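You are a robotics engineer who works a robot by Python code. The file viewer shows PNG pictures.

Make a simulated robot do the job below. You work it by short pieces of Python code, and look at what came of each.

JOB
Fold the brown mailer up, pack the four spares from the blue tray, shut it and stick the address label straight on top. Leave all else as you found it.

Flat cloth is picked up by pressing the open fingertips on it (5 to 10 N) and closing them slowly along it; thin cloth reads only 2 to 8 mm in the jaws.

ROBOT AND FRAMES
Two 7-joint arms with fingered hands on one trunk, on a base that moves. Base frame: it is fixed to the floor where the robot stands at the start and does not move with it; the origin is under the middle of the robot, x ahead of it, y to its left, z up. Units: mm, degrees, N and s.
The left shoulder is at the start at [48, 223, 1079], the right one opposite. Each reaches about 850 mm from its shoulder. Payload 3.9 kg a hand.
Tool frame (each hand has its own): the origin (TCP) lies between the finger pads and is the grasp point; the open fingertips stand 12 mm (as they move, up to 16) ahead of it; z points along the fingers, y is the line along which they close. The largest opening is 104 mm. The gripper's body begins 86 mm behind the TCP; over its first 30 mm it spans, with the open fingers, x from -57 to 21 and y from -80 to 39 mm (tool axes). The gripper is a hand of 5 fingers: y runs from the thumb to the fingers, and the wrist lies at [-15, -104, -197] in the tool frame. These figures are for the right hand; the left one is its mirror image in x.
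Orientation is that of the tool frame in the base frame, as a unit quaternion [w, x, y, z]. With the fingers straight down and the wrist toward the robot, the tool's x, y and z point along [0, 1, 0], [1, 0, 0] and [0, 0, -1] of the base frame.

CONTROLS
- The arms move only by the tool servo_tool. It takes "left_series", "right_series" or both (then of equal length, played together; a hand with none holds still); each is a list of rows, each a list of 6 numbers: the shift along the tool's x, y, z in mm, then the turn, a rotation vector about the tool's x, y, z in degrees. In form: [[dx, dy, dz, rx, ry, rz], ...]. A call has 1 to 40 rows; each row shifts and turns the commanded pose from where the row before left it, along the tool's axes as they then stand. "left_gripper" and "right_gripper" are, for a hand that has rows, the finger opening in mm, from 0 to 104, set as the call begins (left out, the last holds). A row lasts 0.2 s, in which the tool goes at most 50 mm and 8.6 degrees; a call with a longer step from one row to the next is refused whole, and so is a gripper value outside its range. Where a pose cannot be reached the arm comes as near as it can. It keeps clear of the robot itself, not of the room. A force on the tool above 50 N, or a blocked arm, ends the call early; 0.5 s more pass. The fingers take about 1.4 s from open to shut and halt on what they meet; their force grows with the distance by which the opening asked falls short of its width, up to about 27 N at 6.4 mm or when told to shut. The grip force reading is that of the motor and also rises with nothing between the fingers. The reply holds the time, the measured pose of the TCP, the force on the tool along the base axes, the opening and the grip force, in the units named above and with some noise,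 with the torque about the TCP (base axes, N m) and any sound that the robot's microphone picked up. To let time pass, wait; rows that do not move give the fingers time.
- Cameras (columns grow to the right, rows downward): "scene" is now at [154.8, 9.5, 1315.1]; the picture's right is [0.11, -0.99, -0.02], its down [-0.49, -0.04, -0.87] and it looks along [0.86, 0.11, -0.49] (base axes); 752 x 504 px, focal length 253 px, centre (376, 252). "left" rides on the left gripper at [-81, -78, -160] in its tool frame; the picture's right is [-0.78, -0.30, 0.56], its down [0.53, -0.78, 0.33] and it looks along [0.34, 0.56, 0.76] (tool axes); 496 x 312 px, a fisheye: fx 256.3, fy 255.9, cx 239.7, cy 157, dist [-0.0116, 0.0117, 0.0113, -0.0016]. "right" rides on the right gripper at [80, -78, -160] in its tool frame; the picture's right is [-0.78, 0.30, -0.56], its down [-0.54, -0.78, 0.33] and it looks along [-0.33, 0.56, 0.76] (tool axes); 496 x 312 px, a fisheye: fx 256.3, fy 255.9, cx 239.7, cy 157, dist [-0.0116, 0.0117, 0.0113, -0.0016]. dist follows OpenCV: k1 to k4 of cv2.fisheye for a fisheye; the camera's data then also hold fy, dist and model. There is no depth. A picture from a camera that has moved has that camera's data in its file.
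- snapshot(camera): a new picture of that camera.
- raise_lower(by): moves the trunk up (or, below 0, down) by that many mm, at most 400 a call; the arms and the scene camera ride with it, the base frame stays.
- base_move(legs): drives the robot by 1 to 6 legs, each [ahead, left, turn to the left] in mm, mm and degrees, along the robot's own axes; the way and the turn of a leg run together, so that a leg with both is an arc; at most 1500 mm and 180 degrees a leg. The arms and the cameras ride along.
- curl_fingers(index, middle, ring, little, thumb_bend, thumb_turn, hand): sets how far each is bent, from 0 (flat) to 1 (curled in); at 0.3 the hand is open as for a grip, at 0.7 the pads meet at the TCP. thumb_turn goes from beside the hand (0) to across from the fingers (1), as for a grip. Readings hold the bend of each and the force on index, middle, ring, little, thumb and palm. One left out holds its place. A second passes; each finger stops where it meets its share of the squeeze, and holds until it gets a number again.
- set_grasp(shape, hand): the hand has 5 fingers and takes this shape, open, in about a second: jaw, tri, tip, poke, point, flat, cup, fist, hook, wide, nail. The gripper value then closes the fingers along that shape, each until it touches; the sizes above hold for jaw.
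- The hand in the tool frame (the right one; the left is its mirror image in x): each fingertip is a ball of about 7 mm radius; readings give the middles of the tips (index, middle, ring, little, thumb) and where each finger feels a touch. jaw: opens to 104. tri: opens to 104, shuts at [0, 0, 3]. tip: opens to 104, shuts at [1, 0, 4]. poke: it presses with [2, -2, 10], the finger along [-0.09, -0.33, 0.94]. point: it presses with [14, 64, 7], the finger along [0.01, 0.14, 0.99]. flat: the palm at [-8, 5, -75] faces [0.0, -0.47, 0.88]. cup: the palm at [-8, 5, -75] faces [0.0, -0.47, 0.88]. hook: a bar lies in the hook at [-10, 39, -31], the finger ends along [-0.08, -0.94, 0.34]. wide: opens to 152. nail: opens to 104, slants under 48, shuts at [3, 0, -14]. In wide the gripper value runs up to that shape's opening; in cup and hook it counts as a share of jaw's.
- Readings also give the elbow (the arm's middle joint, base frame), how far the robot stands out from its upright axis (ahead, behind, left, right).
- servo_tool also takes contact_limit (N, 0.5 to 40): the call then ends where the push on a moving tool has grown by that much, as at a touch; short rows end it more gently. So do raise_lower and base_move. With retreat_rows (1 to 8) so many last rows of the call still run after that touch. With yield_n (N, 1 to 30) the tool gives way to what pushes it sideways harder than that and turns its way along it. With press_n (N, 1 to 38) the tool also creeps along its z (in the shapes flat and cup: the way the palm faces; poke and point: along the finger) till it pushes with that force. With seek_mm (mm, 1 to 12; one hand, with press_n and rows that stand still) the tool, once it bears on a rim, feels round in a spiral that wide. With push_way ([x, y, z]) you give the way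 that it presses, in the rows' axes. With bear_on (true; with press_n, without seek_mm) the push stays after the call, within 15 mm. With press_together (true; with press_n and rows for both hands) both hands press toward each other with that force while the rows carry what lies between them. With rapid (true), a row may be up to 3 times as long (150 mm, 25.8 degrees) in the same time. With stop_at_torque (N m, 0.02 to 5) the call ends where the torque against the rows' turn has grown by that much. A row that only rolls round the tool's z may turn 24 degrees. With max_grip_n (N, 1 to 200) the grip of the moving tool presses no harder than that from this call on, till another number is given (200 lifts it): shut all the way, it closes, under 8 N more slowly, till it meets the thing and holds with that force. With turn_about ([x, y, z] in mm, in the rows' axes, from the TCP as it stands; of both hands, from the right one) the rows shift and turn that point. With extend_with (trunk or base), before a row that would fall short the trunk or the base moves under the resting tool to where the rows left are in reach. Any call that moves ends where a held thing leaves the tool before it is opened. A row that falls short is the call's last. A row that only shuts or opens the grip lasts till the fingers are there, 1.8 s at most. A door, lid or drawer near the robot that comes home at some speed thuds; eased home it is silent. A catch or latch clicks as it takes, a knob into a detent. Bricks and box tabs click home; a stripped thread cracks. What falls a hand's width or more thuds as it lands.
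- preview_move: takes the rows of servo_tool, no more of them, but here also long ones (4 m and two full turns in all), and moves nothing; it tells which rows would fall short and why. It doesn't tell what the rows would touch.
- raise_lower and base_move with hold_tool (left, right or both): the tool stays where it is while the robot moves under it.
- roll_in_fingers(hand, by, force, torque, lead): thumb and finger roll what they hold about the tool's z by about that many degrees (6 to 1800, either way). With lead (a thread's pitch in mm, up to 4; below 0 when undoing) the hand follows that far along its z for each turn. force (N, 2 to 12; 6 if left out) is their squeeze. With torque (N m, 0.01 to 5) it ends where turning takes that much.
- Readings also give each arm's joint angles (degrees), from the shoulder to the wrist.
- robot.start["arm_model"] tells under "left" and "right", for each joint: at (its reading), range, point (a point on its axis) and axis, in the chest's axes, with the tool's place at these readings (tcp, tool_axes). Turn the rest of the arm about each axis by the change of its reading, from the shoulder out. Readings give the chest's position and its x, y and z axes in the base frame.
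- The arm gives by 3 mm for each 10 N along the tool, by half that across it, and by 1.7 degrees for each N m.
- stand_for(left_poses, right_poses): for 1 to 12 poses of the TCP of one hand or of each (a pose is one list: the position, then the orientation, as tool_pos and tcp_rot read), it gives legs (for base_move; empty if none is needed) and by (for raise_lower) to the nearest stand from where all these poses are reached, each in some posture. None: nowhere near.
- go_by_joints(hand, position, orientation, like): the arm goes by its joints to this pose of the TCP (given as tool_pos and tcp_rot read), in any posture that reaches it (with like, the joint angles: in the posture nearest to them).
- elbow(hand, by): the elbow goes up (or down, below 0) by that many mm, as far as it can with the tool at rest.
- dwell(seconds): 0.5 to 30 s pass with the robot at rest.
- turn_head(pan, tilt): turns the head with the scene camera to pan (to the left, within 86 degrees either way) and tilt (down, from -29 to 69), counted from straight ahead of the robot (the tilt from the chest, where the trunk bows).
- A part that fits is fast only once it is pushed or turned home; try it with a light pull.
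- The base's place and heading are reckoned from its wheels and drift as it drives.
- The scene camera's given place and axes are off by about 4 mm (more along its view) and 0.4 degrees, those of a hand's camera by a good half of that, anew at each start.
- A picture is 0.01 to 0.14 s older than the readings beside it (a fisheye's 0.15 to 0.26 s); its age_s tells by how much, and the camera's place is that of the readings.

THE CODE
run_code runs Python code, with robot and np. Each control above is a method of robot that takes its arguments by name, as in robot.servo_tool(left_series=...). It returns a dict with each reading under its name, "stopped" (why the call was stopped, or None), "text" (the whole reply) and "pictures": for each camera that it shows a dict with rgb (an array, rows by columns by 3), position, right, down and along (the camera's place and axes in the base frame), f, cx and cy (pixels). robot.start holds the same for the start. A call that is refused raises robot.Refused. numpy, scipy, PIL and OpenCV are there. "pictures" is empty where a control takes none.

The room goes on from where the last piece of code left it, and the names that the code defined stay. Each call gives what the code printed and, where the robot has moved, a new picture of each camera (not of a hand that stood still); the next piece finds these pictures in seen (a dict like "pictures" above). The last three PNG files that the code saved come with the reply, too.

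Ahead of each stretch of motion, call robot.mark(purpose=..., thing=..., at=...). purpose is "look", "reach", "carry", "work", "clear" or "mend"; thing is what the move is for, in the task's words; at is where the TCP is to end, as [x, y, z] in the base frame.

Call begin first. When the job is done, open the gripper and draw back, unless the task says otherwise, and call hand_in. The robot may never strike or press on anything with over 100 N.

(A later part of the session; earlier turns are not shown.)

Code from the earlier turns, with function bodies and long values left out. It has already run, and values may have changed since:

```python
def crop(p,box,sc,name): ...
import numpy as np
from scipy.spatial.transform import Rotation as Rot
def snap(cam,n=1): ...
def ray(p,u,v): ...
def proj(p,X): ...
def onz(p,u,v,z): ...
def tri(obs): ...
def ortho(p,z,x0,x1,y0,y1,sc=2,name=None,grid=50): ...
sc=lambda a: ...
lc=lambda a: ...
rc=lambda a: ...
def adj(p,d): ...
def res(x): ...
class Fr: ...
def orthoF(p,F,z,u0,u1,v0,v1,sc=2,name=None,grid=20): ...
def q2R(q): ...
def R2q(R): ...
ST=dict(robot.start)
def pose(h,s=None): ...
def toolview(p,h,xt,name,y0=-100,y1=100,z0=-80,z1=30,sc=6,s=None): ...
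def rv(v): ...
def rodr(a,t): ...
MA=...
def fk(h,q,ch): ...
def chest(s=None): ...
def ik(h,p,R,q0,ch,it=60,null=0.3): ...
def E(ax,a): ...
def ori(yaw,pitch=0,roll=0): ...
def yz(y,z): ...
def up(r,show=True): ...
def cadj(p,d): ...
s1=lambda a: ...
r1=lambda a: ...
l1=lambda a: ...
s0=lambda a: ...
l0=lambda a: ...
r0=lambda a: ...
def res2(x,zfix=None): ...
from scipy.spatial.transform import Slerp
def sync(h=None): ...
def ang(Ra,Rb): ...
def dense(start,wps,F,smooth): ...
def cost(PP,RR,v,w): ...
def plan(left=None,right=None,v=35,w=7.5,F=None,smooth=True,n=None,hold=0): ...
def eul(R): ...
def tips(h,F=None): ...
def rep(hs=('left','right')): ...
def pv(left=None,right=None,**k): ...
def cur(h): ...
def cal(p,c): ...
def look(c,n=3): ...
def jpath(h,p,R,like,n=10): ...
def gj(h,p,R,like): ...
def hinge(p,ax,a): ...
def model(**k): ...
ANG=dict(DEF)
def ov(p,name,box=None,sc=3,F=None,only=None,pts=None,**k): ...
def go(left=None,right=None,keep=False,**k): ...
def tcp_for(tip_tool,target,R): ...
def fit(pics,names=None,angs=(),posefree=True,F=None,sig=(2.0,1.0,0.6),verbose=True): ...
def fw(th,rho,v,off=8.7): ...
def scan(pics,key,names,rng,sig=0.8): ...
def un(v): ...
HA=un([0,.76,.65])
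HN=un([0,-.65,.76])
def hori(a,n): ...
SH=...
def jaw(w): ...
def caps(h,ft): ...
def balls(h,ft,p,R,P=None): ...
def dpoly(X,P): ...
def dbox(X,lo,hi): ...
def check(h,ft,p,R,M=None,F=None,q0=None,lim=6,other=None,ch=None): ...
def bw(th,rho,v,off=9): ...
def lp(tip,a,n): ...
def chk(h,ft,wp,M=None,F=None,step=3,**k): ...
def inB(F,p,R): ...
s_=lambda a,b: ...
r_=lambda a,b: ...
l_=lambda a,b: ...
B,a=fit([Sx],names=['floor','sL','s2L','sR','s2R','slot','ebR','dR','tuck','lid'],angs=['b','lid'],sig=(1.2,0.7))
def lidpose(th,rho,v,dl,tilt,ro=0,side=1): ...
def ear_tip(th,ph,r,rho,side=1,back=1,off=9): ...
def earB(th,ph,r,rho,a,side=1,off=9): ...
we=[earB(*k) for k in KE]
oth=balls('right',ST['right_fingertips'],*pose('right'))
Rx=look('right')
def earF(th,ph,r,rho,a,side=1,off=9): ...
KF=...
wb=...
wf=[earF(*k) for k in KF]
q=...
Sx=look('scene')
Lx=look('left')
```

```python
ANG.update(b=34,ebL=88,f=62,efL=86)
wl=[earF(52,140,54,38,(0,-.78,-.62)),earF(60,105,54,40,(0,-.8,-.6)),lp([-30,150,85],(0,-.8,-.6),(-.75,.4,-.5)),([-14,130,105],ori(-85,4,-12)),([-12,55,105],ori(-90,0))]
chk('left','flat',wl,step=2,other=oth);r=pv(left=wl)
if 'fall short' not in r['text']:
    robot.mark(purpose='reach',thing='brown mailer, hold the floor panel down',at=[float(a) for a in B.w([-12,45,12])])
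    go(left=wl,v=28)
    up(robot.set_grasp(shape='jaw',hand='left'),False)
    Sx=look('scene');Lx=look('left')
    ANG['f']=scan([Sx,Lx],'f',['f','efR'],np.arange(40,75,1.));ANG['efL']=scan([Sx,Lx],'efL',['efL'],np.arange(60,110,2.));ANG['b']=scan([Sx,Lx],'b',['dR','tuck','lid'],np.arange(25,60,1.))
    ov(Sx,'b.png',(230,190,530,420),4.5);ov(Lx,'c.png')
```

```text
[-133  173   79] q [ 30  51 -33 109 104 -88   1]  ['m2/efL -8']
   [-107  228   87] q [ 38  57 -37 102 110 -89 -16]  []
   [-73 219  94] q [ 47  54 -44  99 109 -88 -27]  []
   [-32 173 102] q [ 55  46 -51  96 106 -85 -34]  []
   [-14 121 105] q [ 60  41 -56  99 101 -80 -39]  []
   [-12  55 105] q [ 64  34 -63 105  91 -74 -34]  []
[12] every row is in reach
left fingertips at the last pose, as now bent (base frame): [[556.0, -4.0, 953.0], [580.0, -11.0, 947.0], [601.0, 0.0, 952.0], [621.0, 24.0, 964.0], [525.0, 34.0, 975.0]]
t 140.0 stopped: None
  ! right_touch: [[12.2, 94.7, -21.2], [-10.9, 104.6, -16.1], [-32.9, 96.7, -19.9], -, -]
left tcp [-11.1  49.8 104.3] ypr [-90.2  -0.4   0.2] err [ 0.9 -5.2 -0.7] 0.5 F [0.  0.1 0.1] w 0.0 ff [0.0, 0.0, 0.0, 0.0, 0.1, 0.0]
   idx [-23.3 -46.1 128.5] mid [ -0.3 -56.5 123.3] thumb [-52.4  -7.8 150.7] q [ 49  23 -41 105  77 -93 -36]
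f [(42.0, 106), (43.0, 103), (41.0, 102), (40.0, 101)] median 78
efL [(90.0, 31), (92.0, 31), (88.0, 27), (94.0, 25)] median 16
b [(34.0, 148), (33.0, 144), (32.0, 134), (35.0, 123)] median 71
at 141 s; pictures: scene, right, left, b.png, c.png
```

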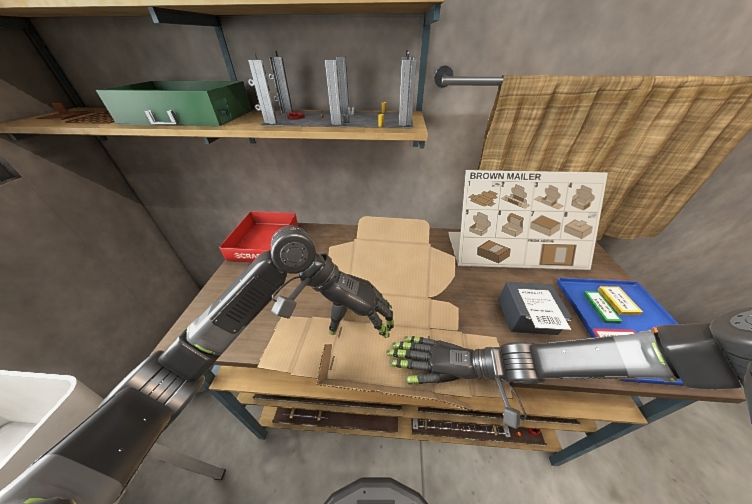

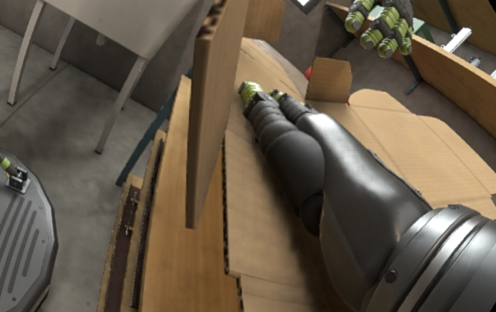

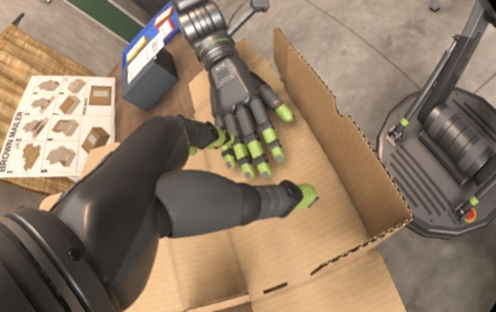

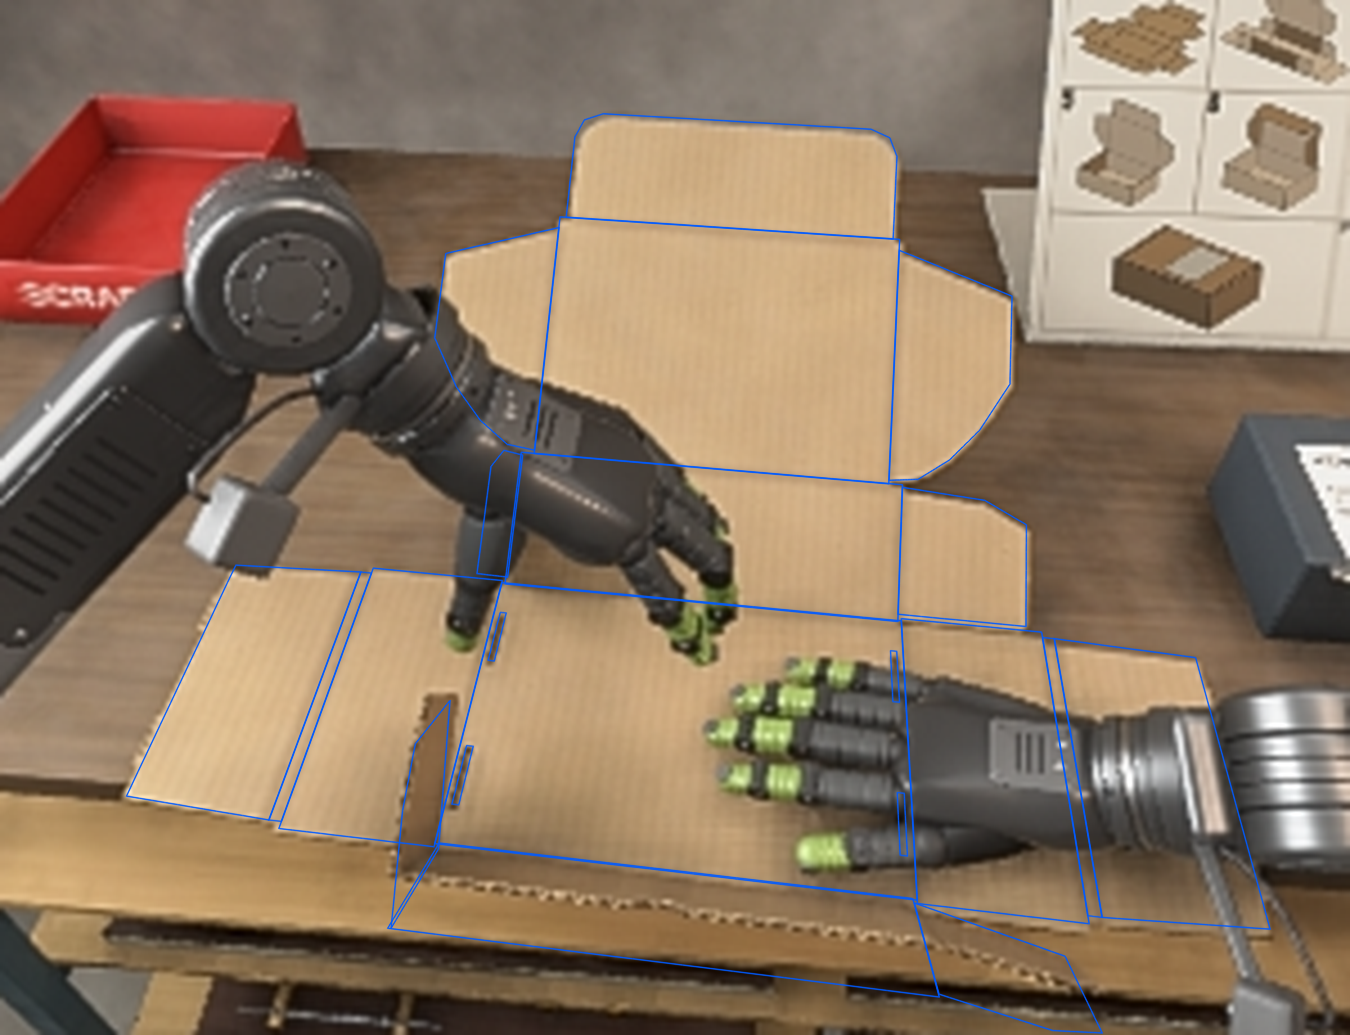

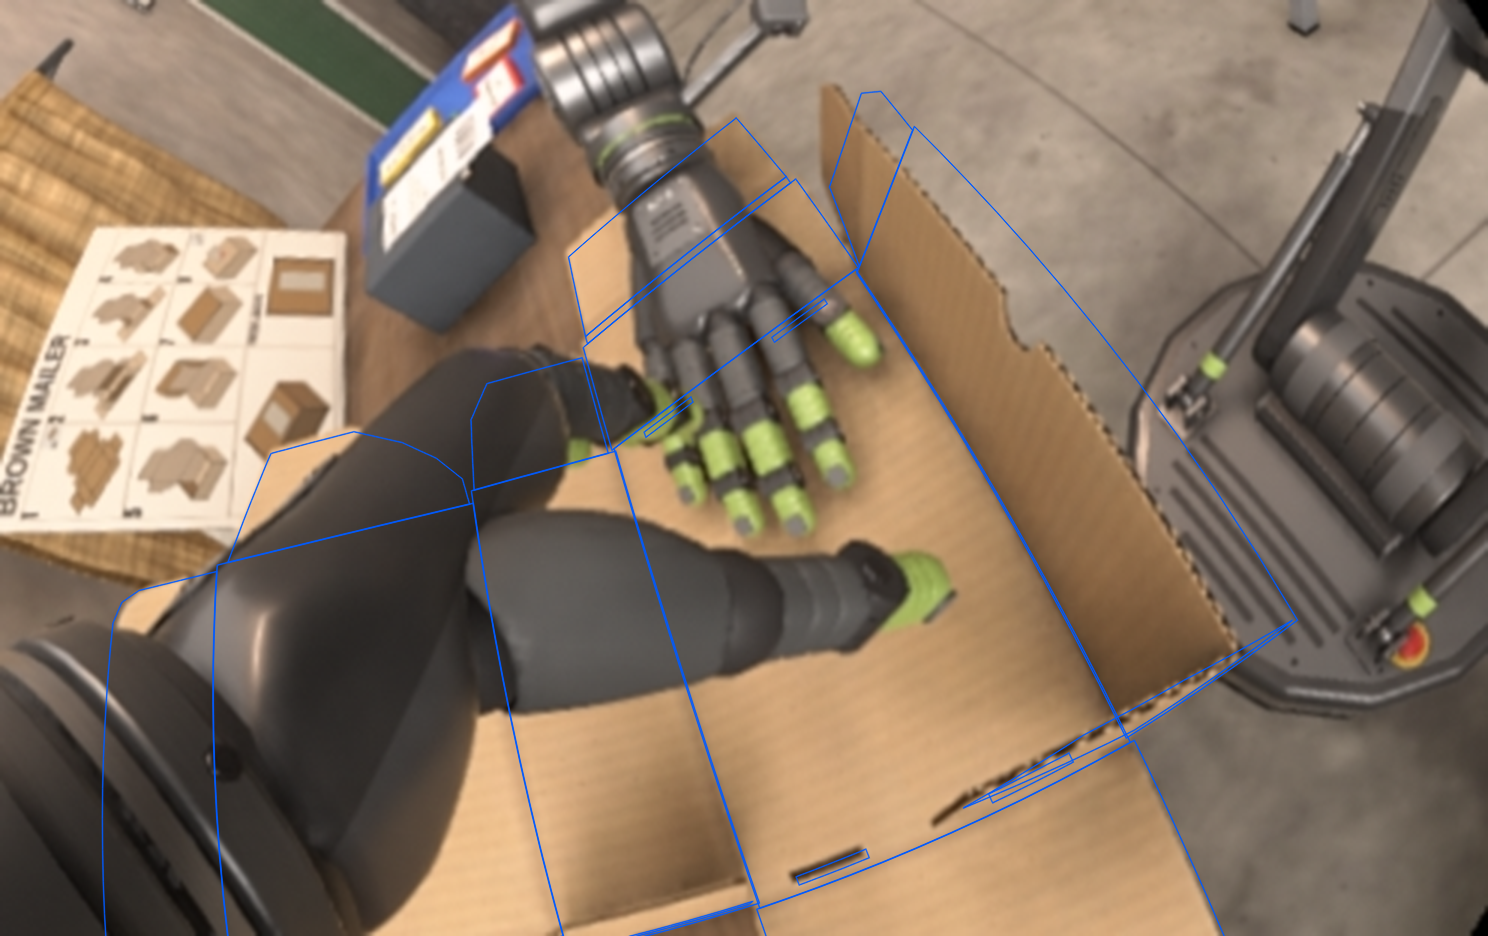

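```python
ANG.update(f=58,efL=88,b=34)
go(left=[([-10,47,19],ori(-90,0))],v=25,lg=76)
go(left=[([-10,47,14],ori(-90,0))],hold=4,press_n=14,bear_on=True)
# right ears
KE=[(34,0,92,60,(.12,-.85,-.5),-1,16),(34,0,56,52,(.08,-.85,-.5),-1,14),(52,3,52,44,(.03,-.85,-.52),-1,9),(74,10,52,40,(0,-.84,-.54),-1,9),(84,27,52,38,(0,-.83,-.55),-1,9),(78,50,52,38,(.02,-.83,-.55),-1,9),(64,75,52,38,(.04,-.83,-.55),-1,9),(50,100,52,38,(.06,-.82,-.56),-1,9),(40,128,54,38,(.08,-.8,-.58),-1,9),(33,155,54,38,(.1,-.78,-.62),-1,9),(29,168,54,38,(.1,-.76,-.64),-1,9)]
we=[earB(*k) for k in KE];q=[53,35,-40,50,117,-98,28];oth=balls('left',ST['left_fingertips'],*pose('left'))
for (p,R_),k in zip(we,KE): q,_=check('right','flat',p,R_,model(**dict(ANG,b=k[0],ebR=k[1])),B,q,other=oth)
print(ST['right_joint angles'])
```

```text
t 142.4 stopped: None
  ! right_touch: [[12.0, 94.0, -19.8], [-11.2, 104.4, -15.3], [-31.7, 95.6, -18.8], -, -]
left tcp [-10.7  49.3  20. ] ypr [-90.    0.    0.1] err [-0.7  2.3  1. ] 0.1 F [0.2 0.8 0.1] w 77.4 ff [0.0, 0.0, 0.0, 0.1, 0.0, 0.0]
   idx [-16.9   5.3  15.7] mid [ 0.3  2.9 16.6] thumb [-10.9  95.1  17.4] q [ 41  24 -44 100  72 -85 -44]
t 144.0 stopped: None
  ! left_mean force: [-0.74, 1.26, 14.66]
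  ! left_touch: [-, [7.5, 43.8, 11.8], -, -, [-3.5, -53.0, 10.6]]
  ! right_mean force: [1.66, 0.74, 20.65]
  ! right_touch: [[11.4, 94.4, -19.7], [-10.6, 103.7, -15.4], [-32.6, 95.0, -19.5], -, -]
left tcp [-10.4  45.   12.1] ypr [-90.    0.7   0.2] err [-0.4 -2.  -1.9] 0.7 F [-1.4  2.8 16.1] w 77.4 ff [0.1, 10.3, 0.0, 0.1, 5.1, 0.0]
   idx [-16.6   1.    8.3] mid [1.1 0.7 8.8] thumb [-10.5  91.9   8.2] q [ 40  23 -44  99  72 -83 -46]
   [  86 -223  115] q [ 32  49 -25  72 123 -82  57]  ['palm/disp -10', 'palm/label -3', 'r3/table 9']
   [  80 -189  113] q [ 32  45 -24  75 118 -82  60]  ['r3/ebR -1', 'wrist/disp 11', 'r3/table 6']
   [  42 -195  112] q [ 32  46 -24  78 116 -88  44]  ['i3/ebR -5']
   [   7 -209   99] q [ 31  50 -26  83 115 -89  26]  ['i3/ebR -4']
   [ -19 -212   90] q [ 28  53 -26  89 115 -86  19]  ['i3/ebR -3']
   [ -32 -197  100] q [ 24  55 -25  95 117 -82  27]  ['i3/ebR -4']
   [ -27 -168  124] q [ 24  54 -25  99 117 -78  43]  ['i3/ebR -3']
   [  -7 -135  145] q [ 27  51 -26 101 115 -74  60]  ['i3/ebR 1']
   [  17 -101  152] q [ 31  47 -28 101 110 -71  75]  ['m3/ebR 1']
   [ 42 -74 143] q [ 34  43 -32  99 104 -68  84]  ['m3/ebR 1']
   [ 56 -64 135] q [ 36  42 -34  96 102 -68  89]  ['m3/ebR 1']
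[82.0, 51.2, -132.5, 102.7, 36.0, 20.6, 23.0]
at 144 s; pictures: scene, left
```

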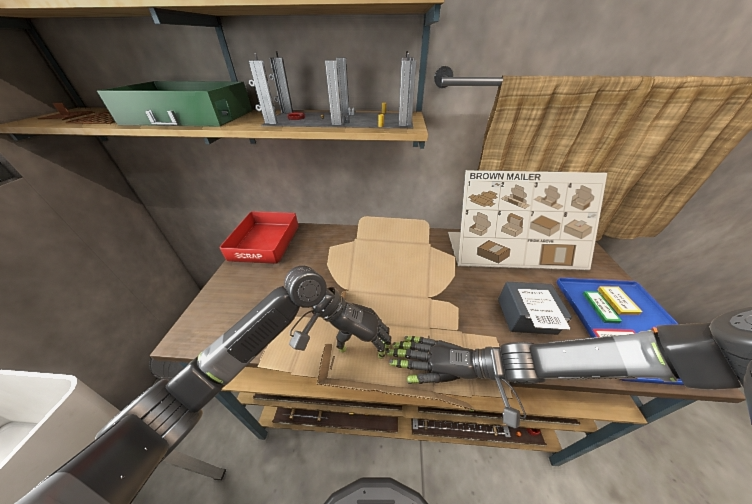

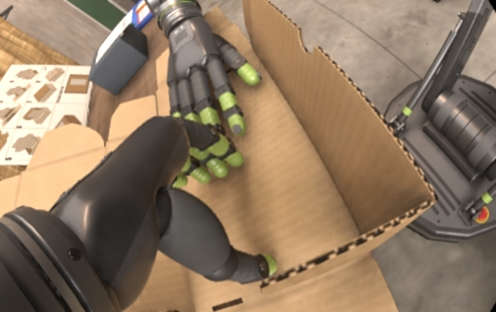

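```python
print(KE); print(KF)
pS=look('scene');pL=look('left');pR=look('right')
ov(pS,'s.png',(180,120,620,480),3)
ov(pL,'l.png',None,2.5)
ov(pR,'r.png',None,2.5)
```

```text
[(34, 0, 92, 60, (0.12, -0.85, -0.5), -1, 16), (34, 0, 56, 52, (0.08, -0.85, -0.5), -1, 14), (52, 3, 52, 44, (0.03, -0.85, -0.52), -1, 9), (74, 10, 52, 40, (0, -0.84, -0.54), -1, 9), (84, 27, 52, 38, (0, -0.83, -0.55), -1, 9), (78, 50, 52, 38, (0.02, -0.83, -0.55), -1, 9), (64, 75, 52, 38, (0.04, -0.83, -0.55), -1, 9), (50, 100, 52, 38, (0.06, -0.82, -0.56), -1, 9), (40, 128, 54, 38, (0.08, -0.8, -0.58), -1, 9), (33, 155, 54, 38, (0.1, -0.78, -0.62), -1, 9), (29, 168, 54, 38, (0.1, -0.76, -0.64), -1, 9)]
[(69, -13, 92, 44, (0.42, -0.74, -0.55), 1, 20), (69, -13, 56, 42, (0.45, -0.72, -0.55), 1, 16), (88, 0, 54, 40, (0.35, -0.75, -0.56), 1, 9), (95, 25, 52, 38, (0.22, -0.78, -0.57), 1, 9), (93, 50, 52, 38, (0.12, -0.8, -0.58), 1, 9), (80, 75, 52, 38, (0.05, -0.8, -0.58), 1, 9), (65, 100, 52, 38, (0, -0.8, -0.6), 1, 9), (55, 128, 54, 38, (0, -0.78, -0.62), 1, 9), (47, 155, 54, 38, (0, -0.76, -0.64), 1, 9), (42, 170, 54, 38, (0, -0.74, -0.66), 1, 9)]
at 144 s; pictures: s.png, l.png, r.png
```

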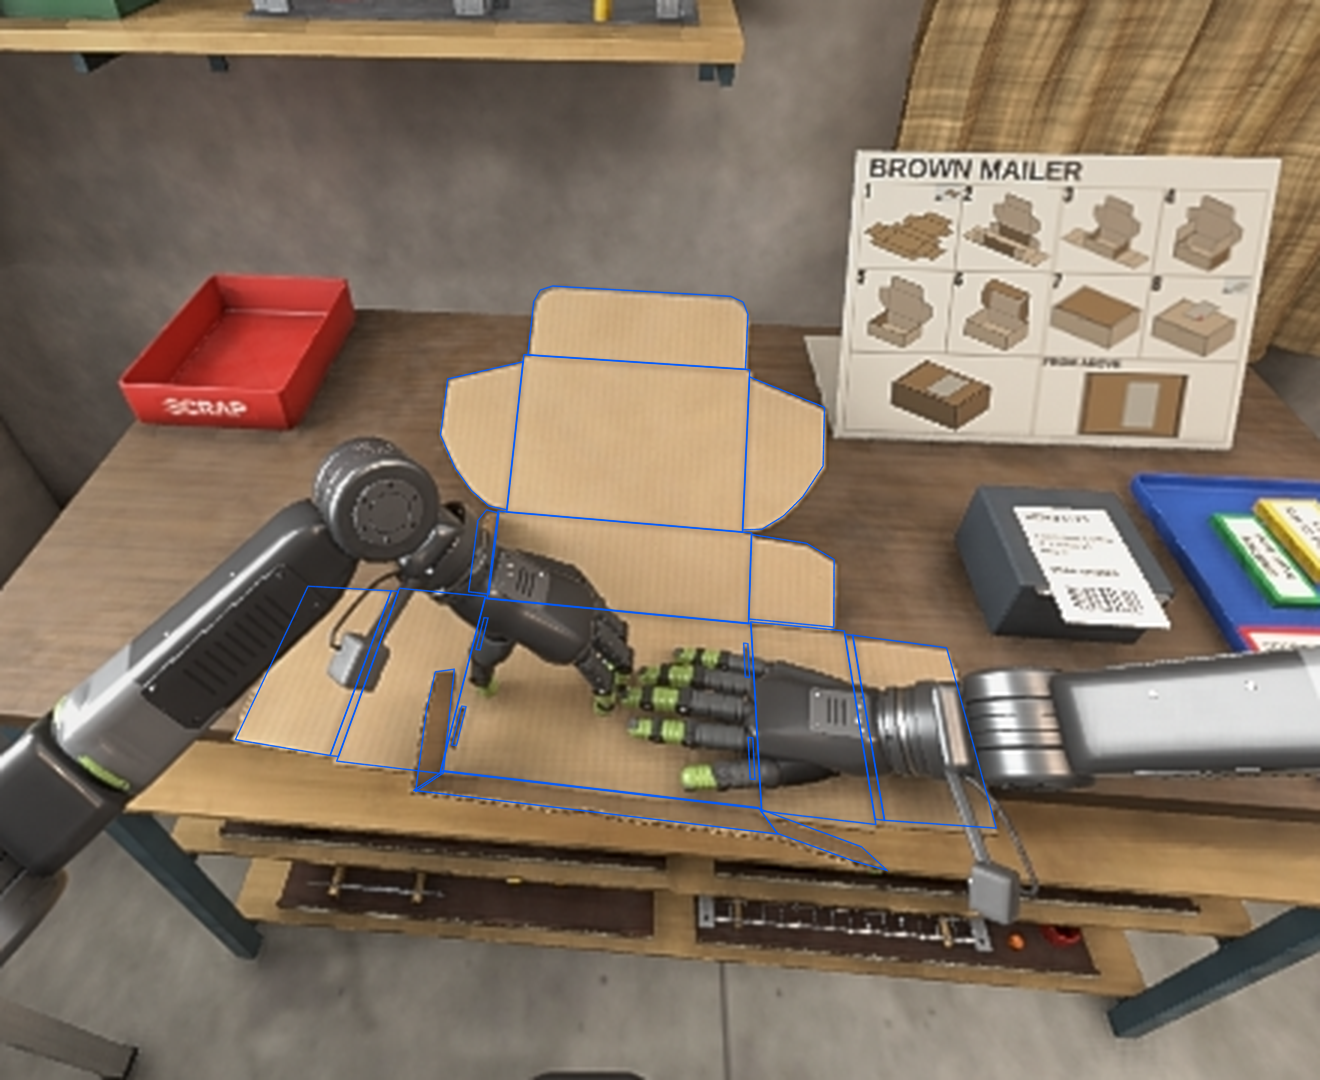

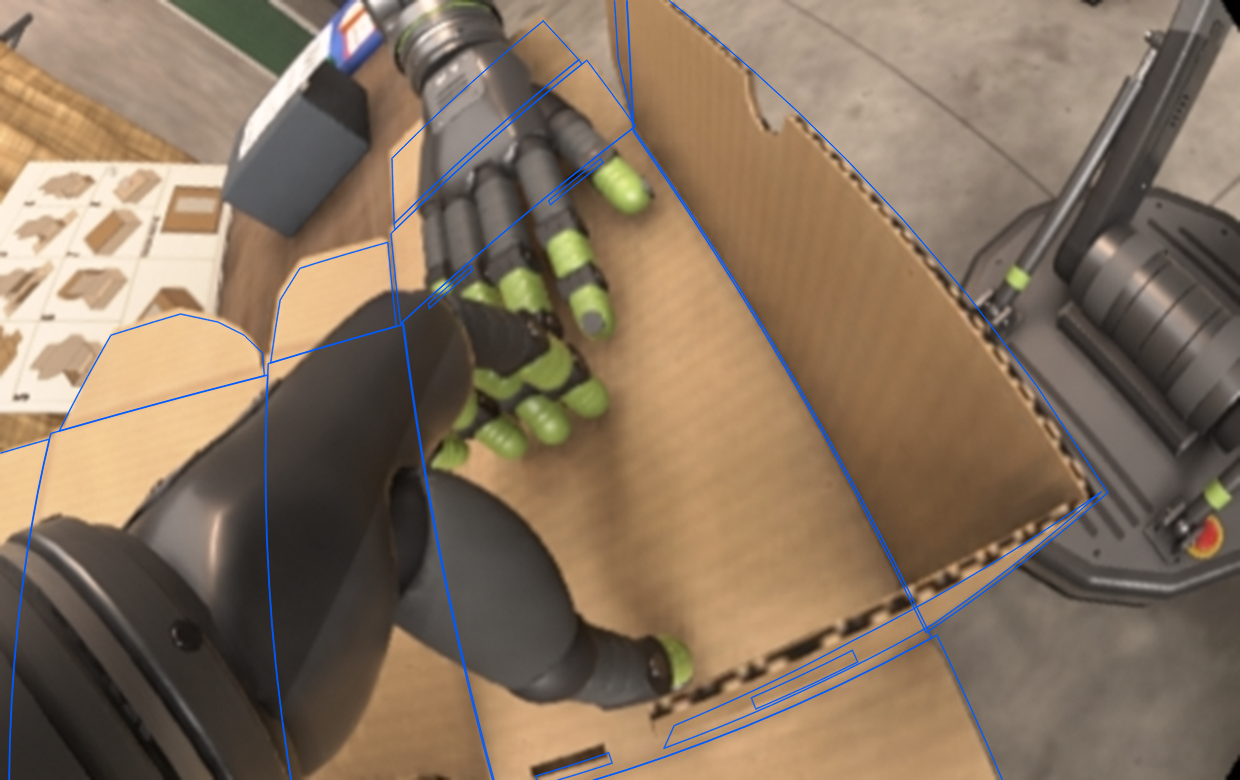

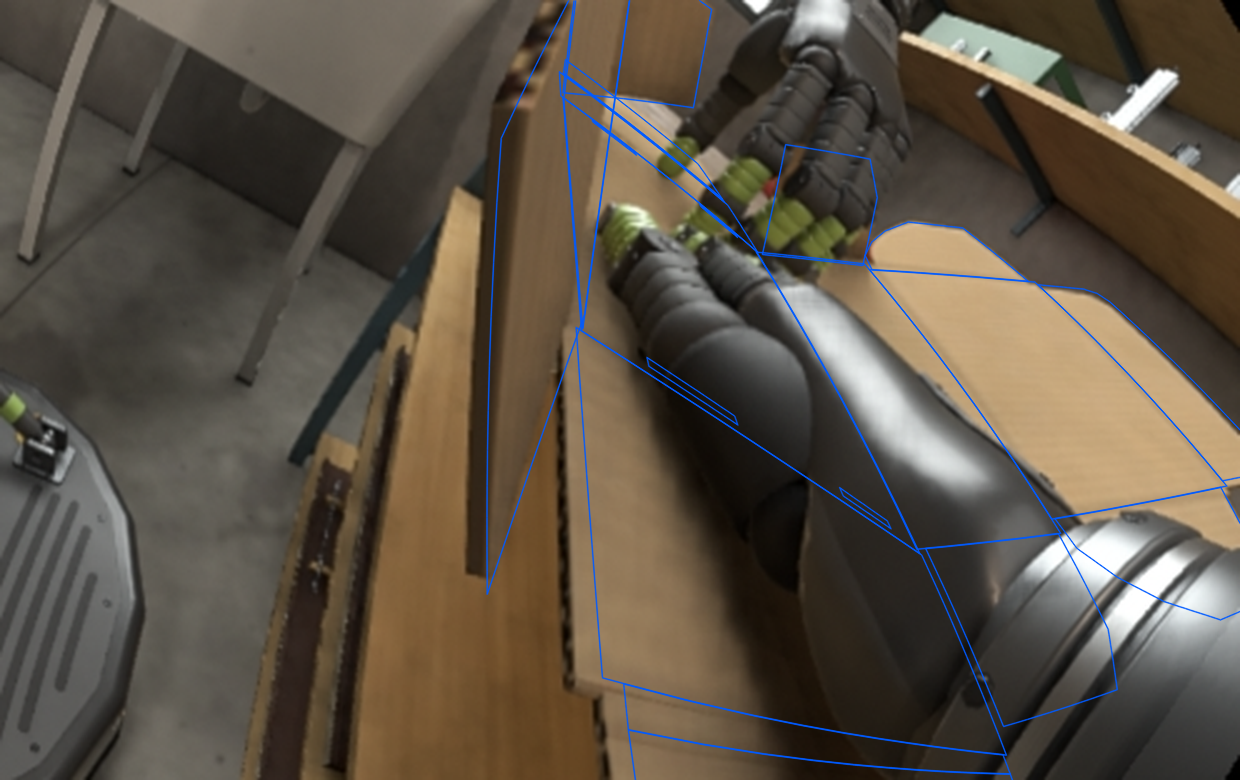

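```python
print(MA['right']['rng'].T, MA['left']['rng'].T); print(HA,HN)
rep()
print('L vs walls raised')
oL=pose('left');ftL=np.array(ST['left_fingertips'])
for f_,b_ in((58,34),(75,60),(90,84)):
    a=dict(ANG);a.update(f=f_,b=b_)
    q,BL=check('left',jaw(76),B.l(oL[0]),B.R.T@oL[1],{k:v for k,v in model(**a).items() if k!='floor'},lim=12)
KFR=[(58,-13,92,44,(0.42,-0.74,-0.55),-1,20),(58,-13,56,42,(0.45,-0.72,-0.55),-1,16),(78,0,54,40,(0.35,-0.75,-0.56),-1,9),(89,25,52,38,(0.22,-0.78,-0.57),-1,9),(87,50,52,38,(0.12,-0.8,-0.58),-1,9),(76,75,52,38,(0.05,-0.8,-0.58),-1,9),(63,100,52,38,(0,-0.8,-0.6),-1,9),(54,128,54,38,(0,-0.78,-0.62),-1,9),(47,155,54,38,(0,-0.76,-0.64),-1,9),(42,170,54,38,(0,-0.74,-0.66),-1,9)]
for q0 in ([32,49,-25,72,123,-82,57],ST['right_joint angles']):
    q=q0;print('from',np.round(q0))
    for k in KFR:
        p,R=earF(*k);a=dict(ANG);a.update(f=k[0],efR=k[1])
        q,_=check('right',SH['flat'],p,R,model(**a),q0=q,other=BL)
```

```text
[[ -66.  -23. -147.    2. -164. -115. -172.]
 [ 170.  147.  147.  144.  164.  115.  172.]] [[ -66.  -23. -147.    2. -164. -115. -172.]
 [ 170.  147.  147.  144.  164.  115.  172.]]
[0.  0.8 0.6] [ 0.  -0.6  0.8]
t 144.0 stopped: None
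  ! left_mean force: [-0.74, 1.26, 14.66]
  ! left_touch: [-, [7.5, 43.8, 11.8], -, -, [-3.5, -53.0, 10.6]]
  ! right_mean force: [1.66, 0.74, 20.65]
  ! right_touch: [[11.4, 94.4, -19.7], [-10.6, 103.7, -15.4], [-32.6, 95.0, -19.5], -, -]
left tcp [-10.4  45.   12.1] ypr [-90.    0.7   0.2] err [0. 0. 0.] 0.0 F [-1.4  2.8 16.1] w 77.4 ff [0.1, 10.3, 0.0, 0.1, 5.1, 0.0]
   idx [-16.6   1.    8.3] mid [1.1 0.7 8.8] thumb [-10.5  91.9   8.2] q [ 40  23 -44  99  72 -83 -46]
right tcp [ -26.4 -105.   -56. ] ypr [82.6 25.1 -0.4] err [0.  0.5 2.4] 0.7 F [ 2.6  1.3 20.2] w 0.0 ff [8.2, 9.9, 3.0, 0.1, 0.1, 0.0]
   idx [-29.1 -27.4   6.5] mid [ -4.3 -19.3   6.5] thumb [-62.4 -68.7  10.6] q [  82   51 -132  103   36   21   23]
L vs walls raised
   [-10  45  12] q [ 44  26 -51  99  75 -78 -44]  ['m3/table 3']
   [-10  45  12] q [ 44  26 -51  99  75 -78 -44]  ['t1/efL 8', 'm3/table 3']
   [-10  45  12] q [ 44  26 -51  99  75 -78 -44]  ['t1/efL 7', 'm3/table 3']
from [ 32  49 -25  72 123 -82  57]
   [-235 -239   10] q [-55  37  29 136  90 -62 -15]  []
   [-225 -202   14] q [-47  29  23 141  78 -68  -7]  ['m2/efR -2']
   [-196 -199   53] q [-35  37  23 137  88 -75  13]  ['m2/efR -3']
   [-160 -199   72] q [-23  48  14 128  98 -76  23]  ['m3/efR 1']
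   [-136 -198   78] q [-10  55   2 121 104 -76  22]  ['i3/efR 1']
   [-127 -192   79] q [  1  58  -9 118 106 -77  16]  ['i3/efR -1']
   [-128 -183   80] q [  9  59 -17 120 104 -77  11]  ['i3/efR -1']
   [-138 -162   75] q [ 14  60 -24 124  99 -74  10]  ['i3/efR 0']
   [-154 -148   61] q [ 16  60 -30 128  93 -71  10]  ['m3/efR 1']
   [-163 -145   49] q [ 18  60 -34 130  89 -69  10]  ['m3/efR 1']
from [  82.   51. -132.  103.   36.   21.   23.]
   [-235 -239   10] q [  55  103 -113  136  -37   11  125]  []
   [-225 -202   14] q [ 16  96 -76 141 -26  -3 118]  ['m2/efR -2']
   [-196 -199   53] q [-20 104 -33 137  -4  11 122]  ['m2/efR -3']
   [-160 -199   72] q [-41 115  -9 128  10  25 128]  ['m3/efR 1']
   [-136 -198   78] q [-48 125  -2 121  17  34 126]  ['i3/efR 1']
   [-127 -192   79] q [-50 130   2 118  15  36 123]  ['i3/efR -1']
   [-128 -183   80] q [-50 133   5 120  11  34 120]  ['i3/efR -1']
   [-138 -162   75] q [-51 135   9 124  10  26 117]  ['i3/efR 0']
   [-154 -148   61] q [-53 137  12 128  10  18 113]  ['m3/efR 1']
   [-163 -145   49] q [-55 139  13 130  10  13 110]  ['m3/efR 1']
at 144 s; pictures: none, as the robot has not moved
```

```python
sync('right');p0,R0=cur('right')
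wf=[earF(*k) for k in KFR]
lift=(p0+[0,-30,90],R0)
mid=(np.array([-150,-250,75.]),Slerp([0,1],Rot.from_matrix([R0,wf[0][1]]))(0.6).as_matrix())
r=pv(right=[lift,mid]+wf[:3])
KER=[(34,0,84,58,(0.35,-0.78,-0.52),-1,16),(34,0,58,52,(0.3,-0.8,-0.52),-1,16),(52,3,54,44,(0.15,-0.83,-0.53),-1,9),(74,10,52,40,(0.05,-0.84,-0.54),-1,9),(84,27,52,38,(0,-0.83,-0.55),-1,9),(78,50,52,38,(0.02,-0.83,-0.55),-1,9),(64,75,52,38,(0.04,-0.83,-0.55),-1,9),(50,100,52,38,(0.06,-0.82,-0.56),-1,9),(41,128,54,38,(0.08,-0.8,-0.58),-1,9),(35,155,54,38,(0.1,-0.78,-0.62),-1,9),(32,168,54,38,(0.1,-0.76,-0.64),-1,9)]
q=[32,49,-25,72,123,-82,57]
for k in KER:
    p,R=earB(*k);a=dict(ANG);a.update(b=k[0],ebR=k[1],efR=88)
    q,_=check('right',SH['flat'],p,R,model(**a),q0=q,other=BL)
print(eul(R0),[eul(w[1]) for w in wf[:1]],eul(earB(*KER[0])[1]))
jpath('right',wf[0][0]+[20,-25,40],wf[0][1],[-40,37,20,130,90,-62,-15])
```

```text
[16] every row is in reach
right fingertips at the last pose, as now bent (base frame): [[486.0, -126.0, 870.0], [496.0, -134.0, 848.0], [496.0, -156.0, 837.0], [489.0, -188.0, 835.0], [460.0, -139.0, 915.0]]
   [  81 -199  113] q [ 16  51 -15  92 115 -61  70]  ['r3/table 7']
   [  76 -176  110] q [ 18  46 -14  92 111 -66  71]  ['r3/ebR -1', 'l3/sR 4', 'l3/s1R 4', 'l3/s2R 4', 'r3/table 4']
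   [  36 -187  109] q [ 23  46 -16  88 112 -81  49]  ['i3/ebR -6']
   [   4 -205   97] q [ 27  49 -21  87 113 -87  28]  ['i3/ebR -4']
   [ -19 -212   90] q [ 27  52 -24  89 114 -87  20]  ['i3/ebR -3']
   [ -32 -197  100] q [ 24  54 -24  95 116 -82  27]  ['i3/ebR -4']
   [ -27 -168  124] q [ 24  54 -24  99 116 -78  43]  ['i3/ebR -3']
   [  -7 -135  145] q [ 27  51 -25 101 114 -75  60]  ['i3/ebR 1']
   [  15 -101  151] q [ 31  47 -28 101 109 -71  74]  ['m3/ebR 1']
   [ 38 -75 142] q [ 34  43 -32  99 104 -69  82]  ['m3/ebR 1']
   [ 50 -65 134] q [ 36  42 -33  97 102 -69  86]  ['m3/ebR 1']
[82.6 25.1 -0.4] [array([29.6, -3.3, 38.4])] [ -89.9 -100.6   34. ]
q1 [-42.  28.  40. 137.  92. -85. -10.] 0 0
   [ -27.7 -104.3  -56.3] [82.6 25.1 -0.4] elbow [-121.2 -468.6  302.2]
   [-37.3 -36.2 -41.5] [78.8 28.6  3.2] elbow [-124.9 -457.7  258.1]
   [-47.3  12.7 -18.1] [74.7 31.   8.6] elbow [-139.2 -448.5  214.3]
   [-53.7  39.3   8.8] [70.7 32.2 15.1] elbow [-164.  -441.4  173.2]
   [-56.   42.4  33.4] [66.7 32.1 22. ] elbow [-198.7 -436.4  137.3]
   [-56.7  23.1  50.6] [62.3 30.6 28.7] elbow [-242.2 -433.3  108.6]
   [-61.3 -15.9  58.1] [57.3 27.8 34.4] elbow [-293.1 -432.1   89.4]
   [-75.8 -70.1  56.6] [51.4 23.1 38.6] elbow [-349.4 -432.1   81.5]
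   [-105.4 -133.7   50.4] [44.3 16.3 40.8] elbow [-408.6 -432.7   86.3]
   [-152.2 -200.3   46. ] [36.8  7.4 40.8] elbow [-467.9 -433.1  104.7]
   [-214.8 -263.9   50.5] [29.6 -3.3 38.4] elbow [-523.8 -432.4  137.2]
at 144 s; pictures: scene
```

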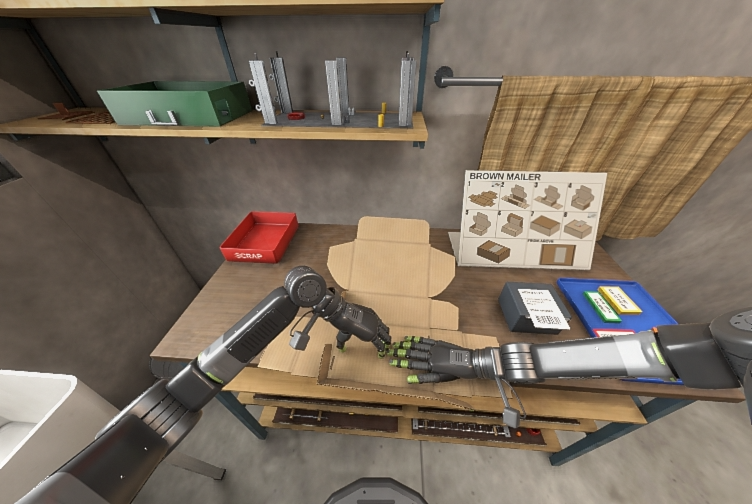

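```python
lift=(p0+[0,-25,85],R0)
mid0=(np.array([-90,-215,70.]),Slerp([0,1],Rot.from_matrix([R0,wf[0][1]]))(0.35).as_matrix())
mid=(np.array([-190,-258,50.]),Slerp([0,1],Rot.from_matrix([R0,wf[0][1]]))(0.8).as_matrix())
WP=[lift,mid0,mid]+wf[:1]
chk('right',SH['flat'],WP,step=1,other=BL)
r=pv(right=WP+wf[1:])
print({k:r[k] for k in r if k not in('text','pictures')})
```

```text
[ -26 -110  -23] q [  83   57 -127  107   17   17   42]  ['m3/other.m2 -3']
   [ -26 -119   10] q [  86   62 -124  111   -1   17   60]  ['m3/other.m1 6']
   [ -28 -137   36] q [  87   67 -120  114  -17   20   80]  []
   [ -42 -162   53] q [  83   75 -112  118  -32   23   98]  []
   [ -61 -187   64] q [  75   82 -103  122  -39   26  108]  []
   [ -85 -211   70] q [ 66  89 -95 125 -40  28 113]  []
   [-108 -227   69] q [ 58  94 -89 127 -38  28 116]  []
   [-135 -242   65] q [ 49  99 -85 130 -34  26 115]  []
   [-163 -253   59] q [ 41 103 -83 132 -27  24 111]  []
   [-188 -258   51] q [ 34 106 -83 134 -19  20 106]  []
   [-214 -252   34] q [ 29 105 -85 136 -11  15 100]  []
   [-235 -239   10] q [ 28 101 -90 136  -2   9  92]  []
[23] every row is in reach
right fingertips at the last pose, as now bent (base frame): [[473.0, -26.0, 862.0], [489.0, -29.0, 842.0], [503.0, -48.0, 837.0], [516.0, -78.0, 839.0], [451.0, -48.0, 905.0]]
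{'stopped': None, 'every row is in reach': '', 'right fingertips at the last pose, as now bent (base frame)': [[473.0, -26.0, 862.0], [489.0, -29.0, 842.0], [503.0, -48.0, 837.0], [516.0, -78.0, 839.0], [451.0, -48.0, 905.0]]}
at 144 s; pictures: scene
```

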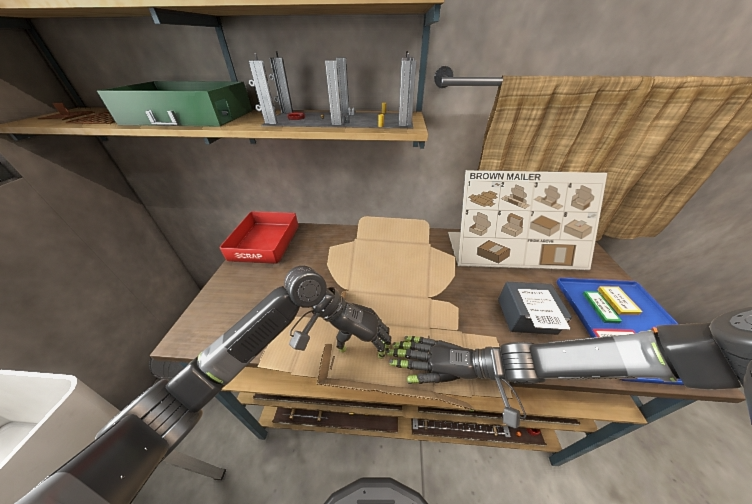

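```python
robot.mark(purpose="reach",thing="front right ear of the mailer",at=[float(a) for a in B.w(wf[0][0])])
WP=[(p0+[0,-22,32],R0),(p0+[-3,-50,90],R0),mid0,mid]+wf[:1]
r=go(right=WP)
pS=look('scene');pR=look('right');pL=look('left')
ov(pS,'s.png',(250,230,600,480),3.5)
ov(pR,'r.png',None,2.5)
```

```text
t 147.1 stopped: None
  ! left_touch: [[-10.1, 46.5, 11.9], [8.2, 43.6, 11.5], -, -, [-3.7, -47.4, 10.6]]
right tcp [-235.  -241.7    8.8] ypr [27.7 -6.5 35.4] err [-0.2 -2.8 -1.7] 3.9 F [-0.4  0.2 -0.1] w 0.0 ff [0.0, 0.0, 0.1, 0.0, 0.0, 0.0]
   idx [-151.3 -195.1   23.5] mid [-133.6 -203.5    8.1] thumb [-184.6 -205.1   65. ] q [  62  104 -118  139  -76   12  164]
at 147 s; pictures: scene, right, left, s.png, r.png
```

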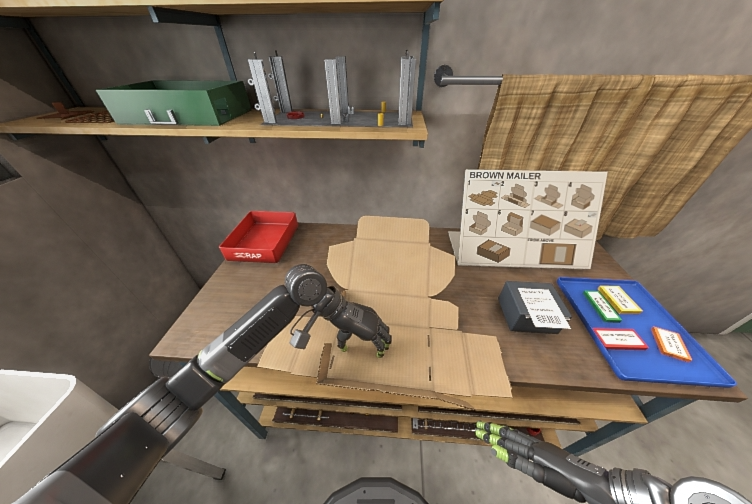

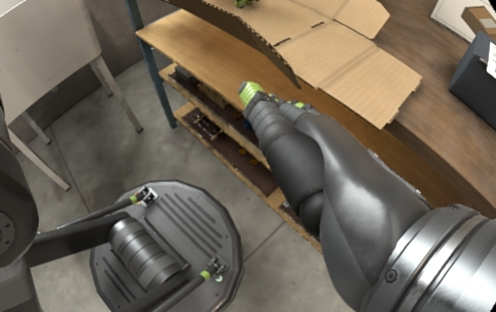

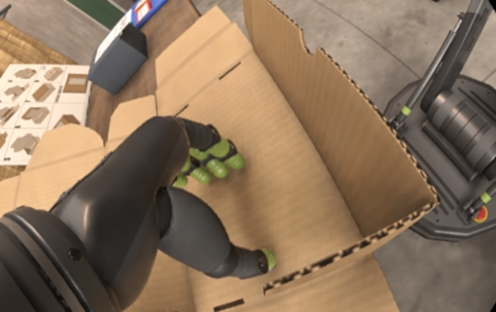

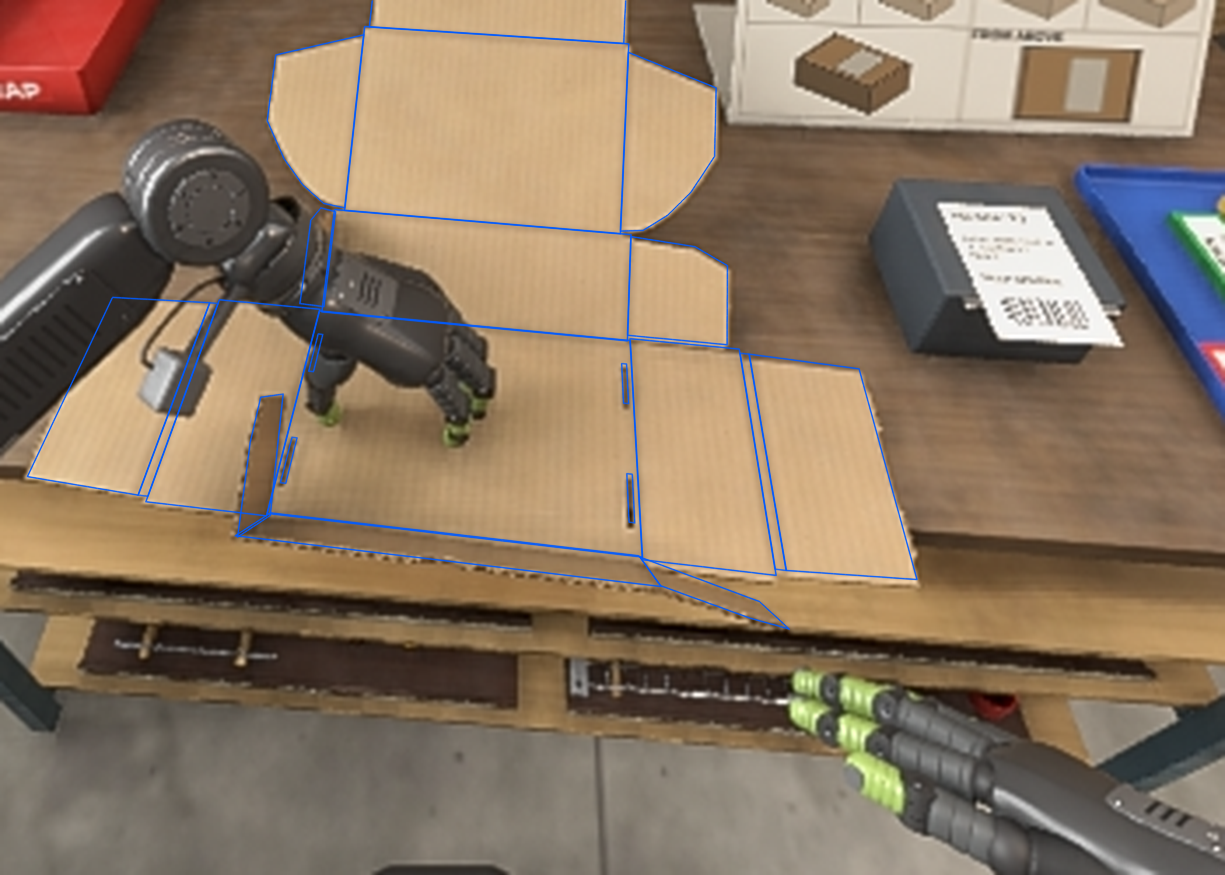

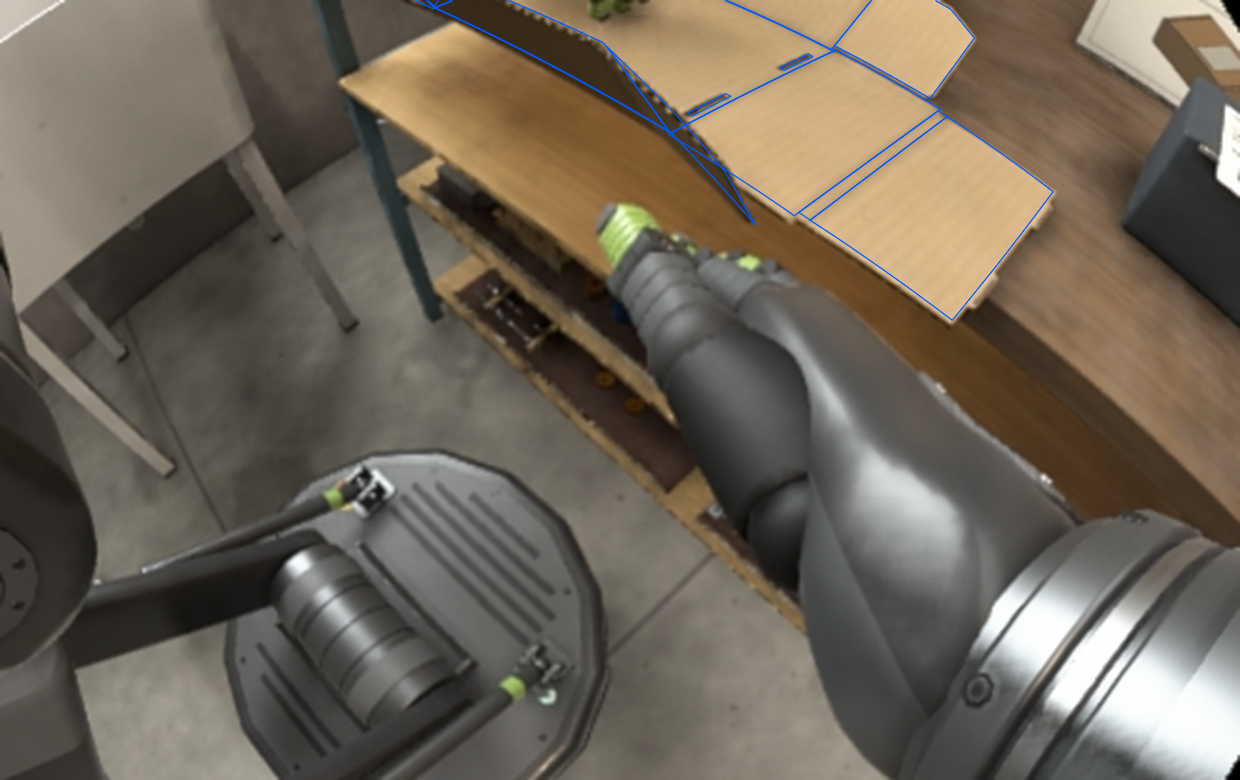

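```python
S2=look('scene',6);R2=look('right',4)
print(ST['right_elbow'] if 'right_elbow' in ST else [k for k in ST if 'elbow' in k])
sync('right');r=pv(right=wf[1:])
q=ST['right_joint angles']
for k in KFR:
    p,R=earF(*k);a=dict(ANG);a.update(f=k[0],efR=k[1])
    q,_=check('right',SH['flat'],p,R,model(**a),q0=q,other=BL)
crop(S2,(480,250,752,400),5,'s.png')
```

```text
[239.9, -559.6, 1197.7]
[12] every row is in reach
right fingertips at the last pose, as now bent (base frame): [[471.0, -28.0, 874.0], [489.0, -28.0, 858.0], [503.0, -46.0, 851.0], [516.0, -76.0, 852.0], [451.0, -50.0, 919.0]]
   [-235 -239   10] q [  52  102 -111  137  -36   10  125]  []
   [-225 -202   14] q [ 13  97 -74 141 -24  -3 117]  ['m2/efR -2']
   [-196 -199   53] q [-21 104 -31 137  -1  10 120]  ['m2/efR -3']
   [-160 -199   72] q [-40 116  -9 128  12  25 126]  ['m3/efR 1']
   [-136 -198   78] q [-48 125  -2 121  18  34 125]  ['i3/efR 1']
   [-127 -192   79] q [-50 130   2 119  16  36 123]  ['i3/efR -1']
   [-128 -183   80] q [-50 133   5 120  11  34 120]  ['i3/efR -1']
   [-138 -162   75] q [-50 135   9 124  10  26 118]  ['i3/efR 0']
   [-154 -148   61] q [-53 137  12 128  10  18 114]  ['m3/efR 1']
   [-163 -145   49] q [-55 139  13 131  10  13 110]  ['m3/efR 1']
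at 147 s; pictures: scene, s.png
```

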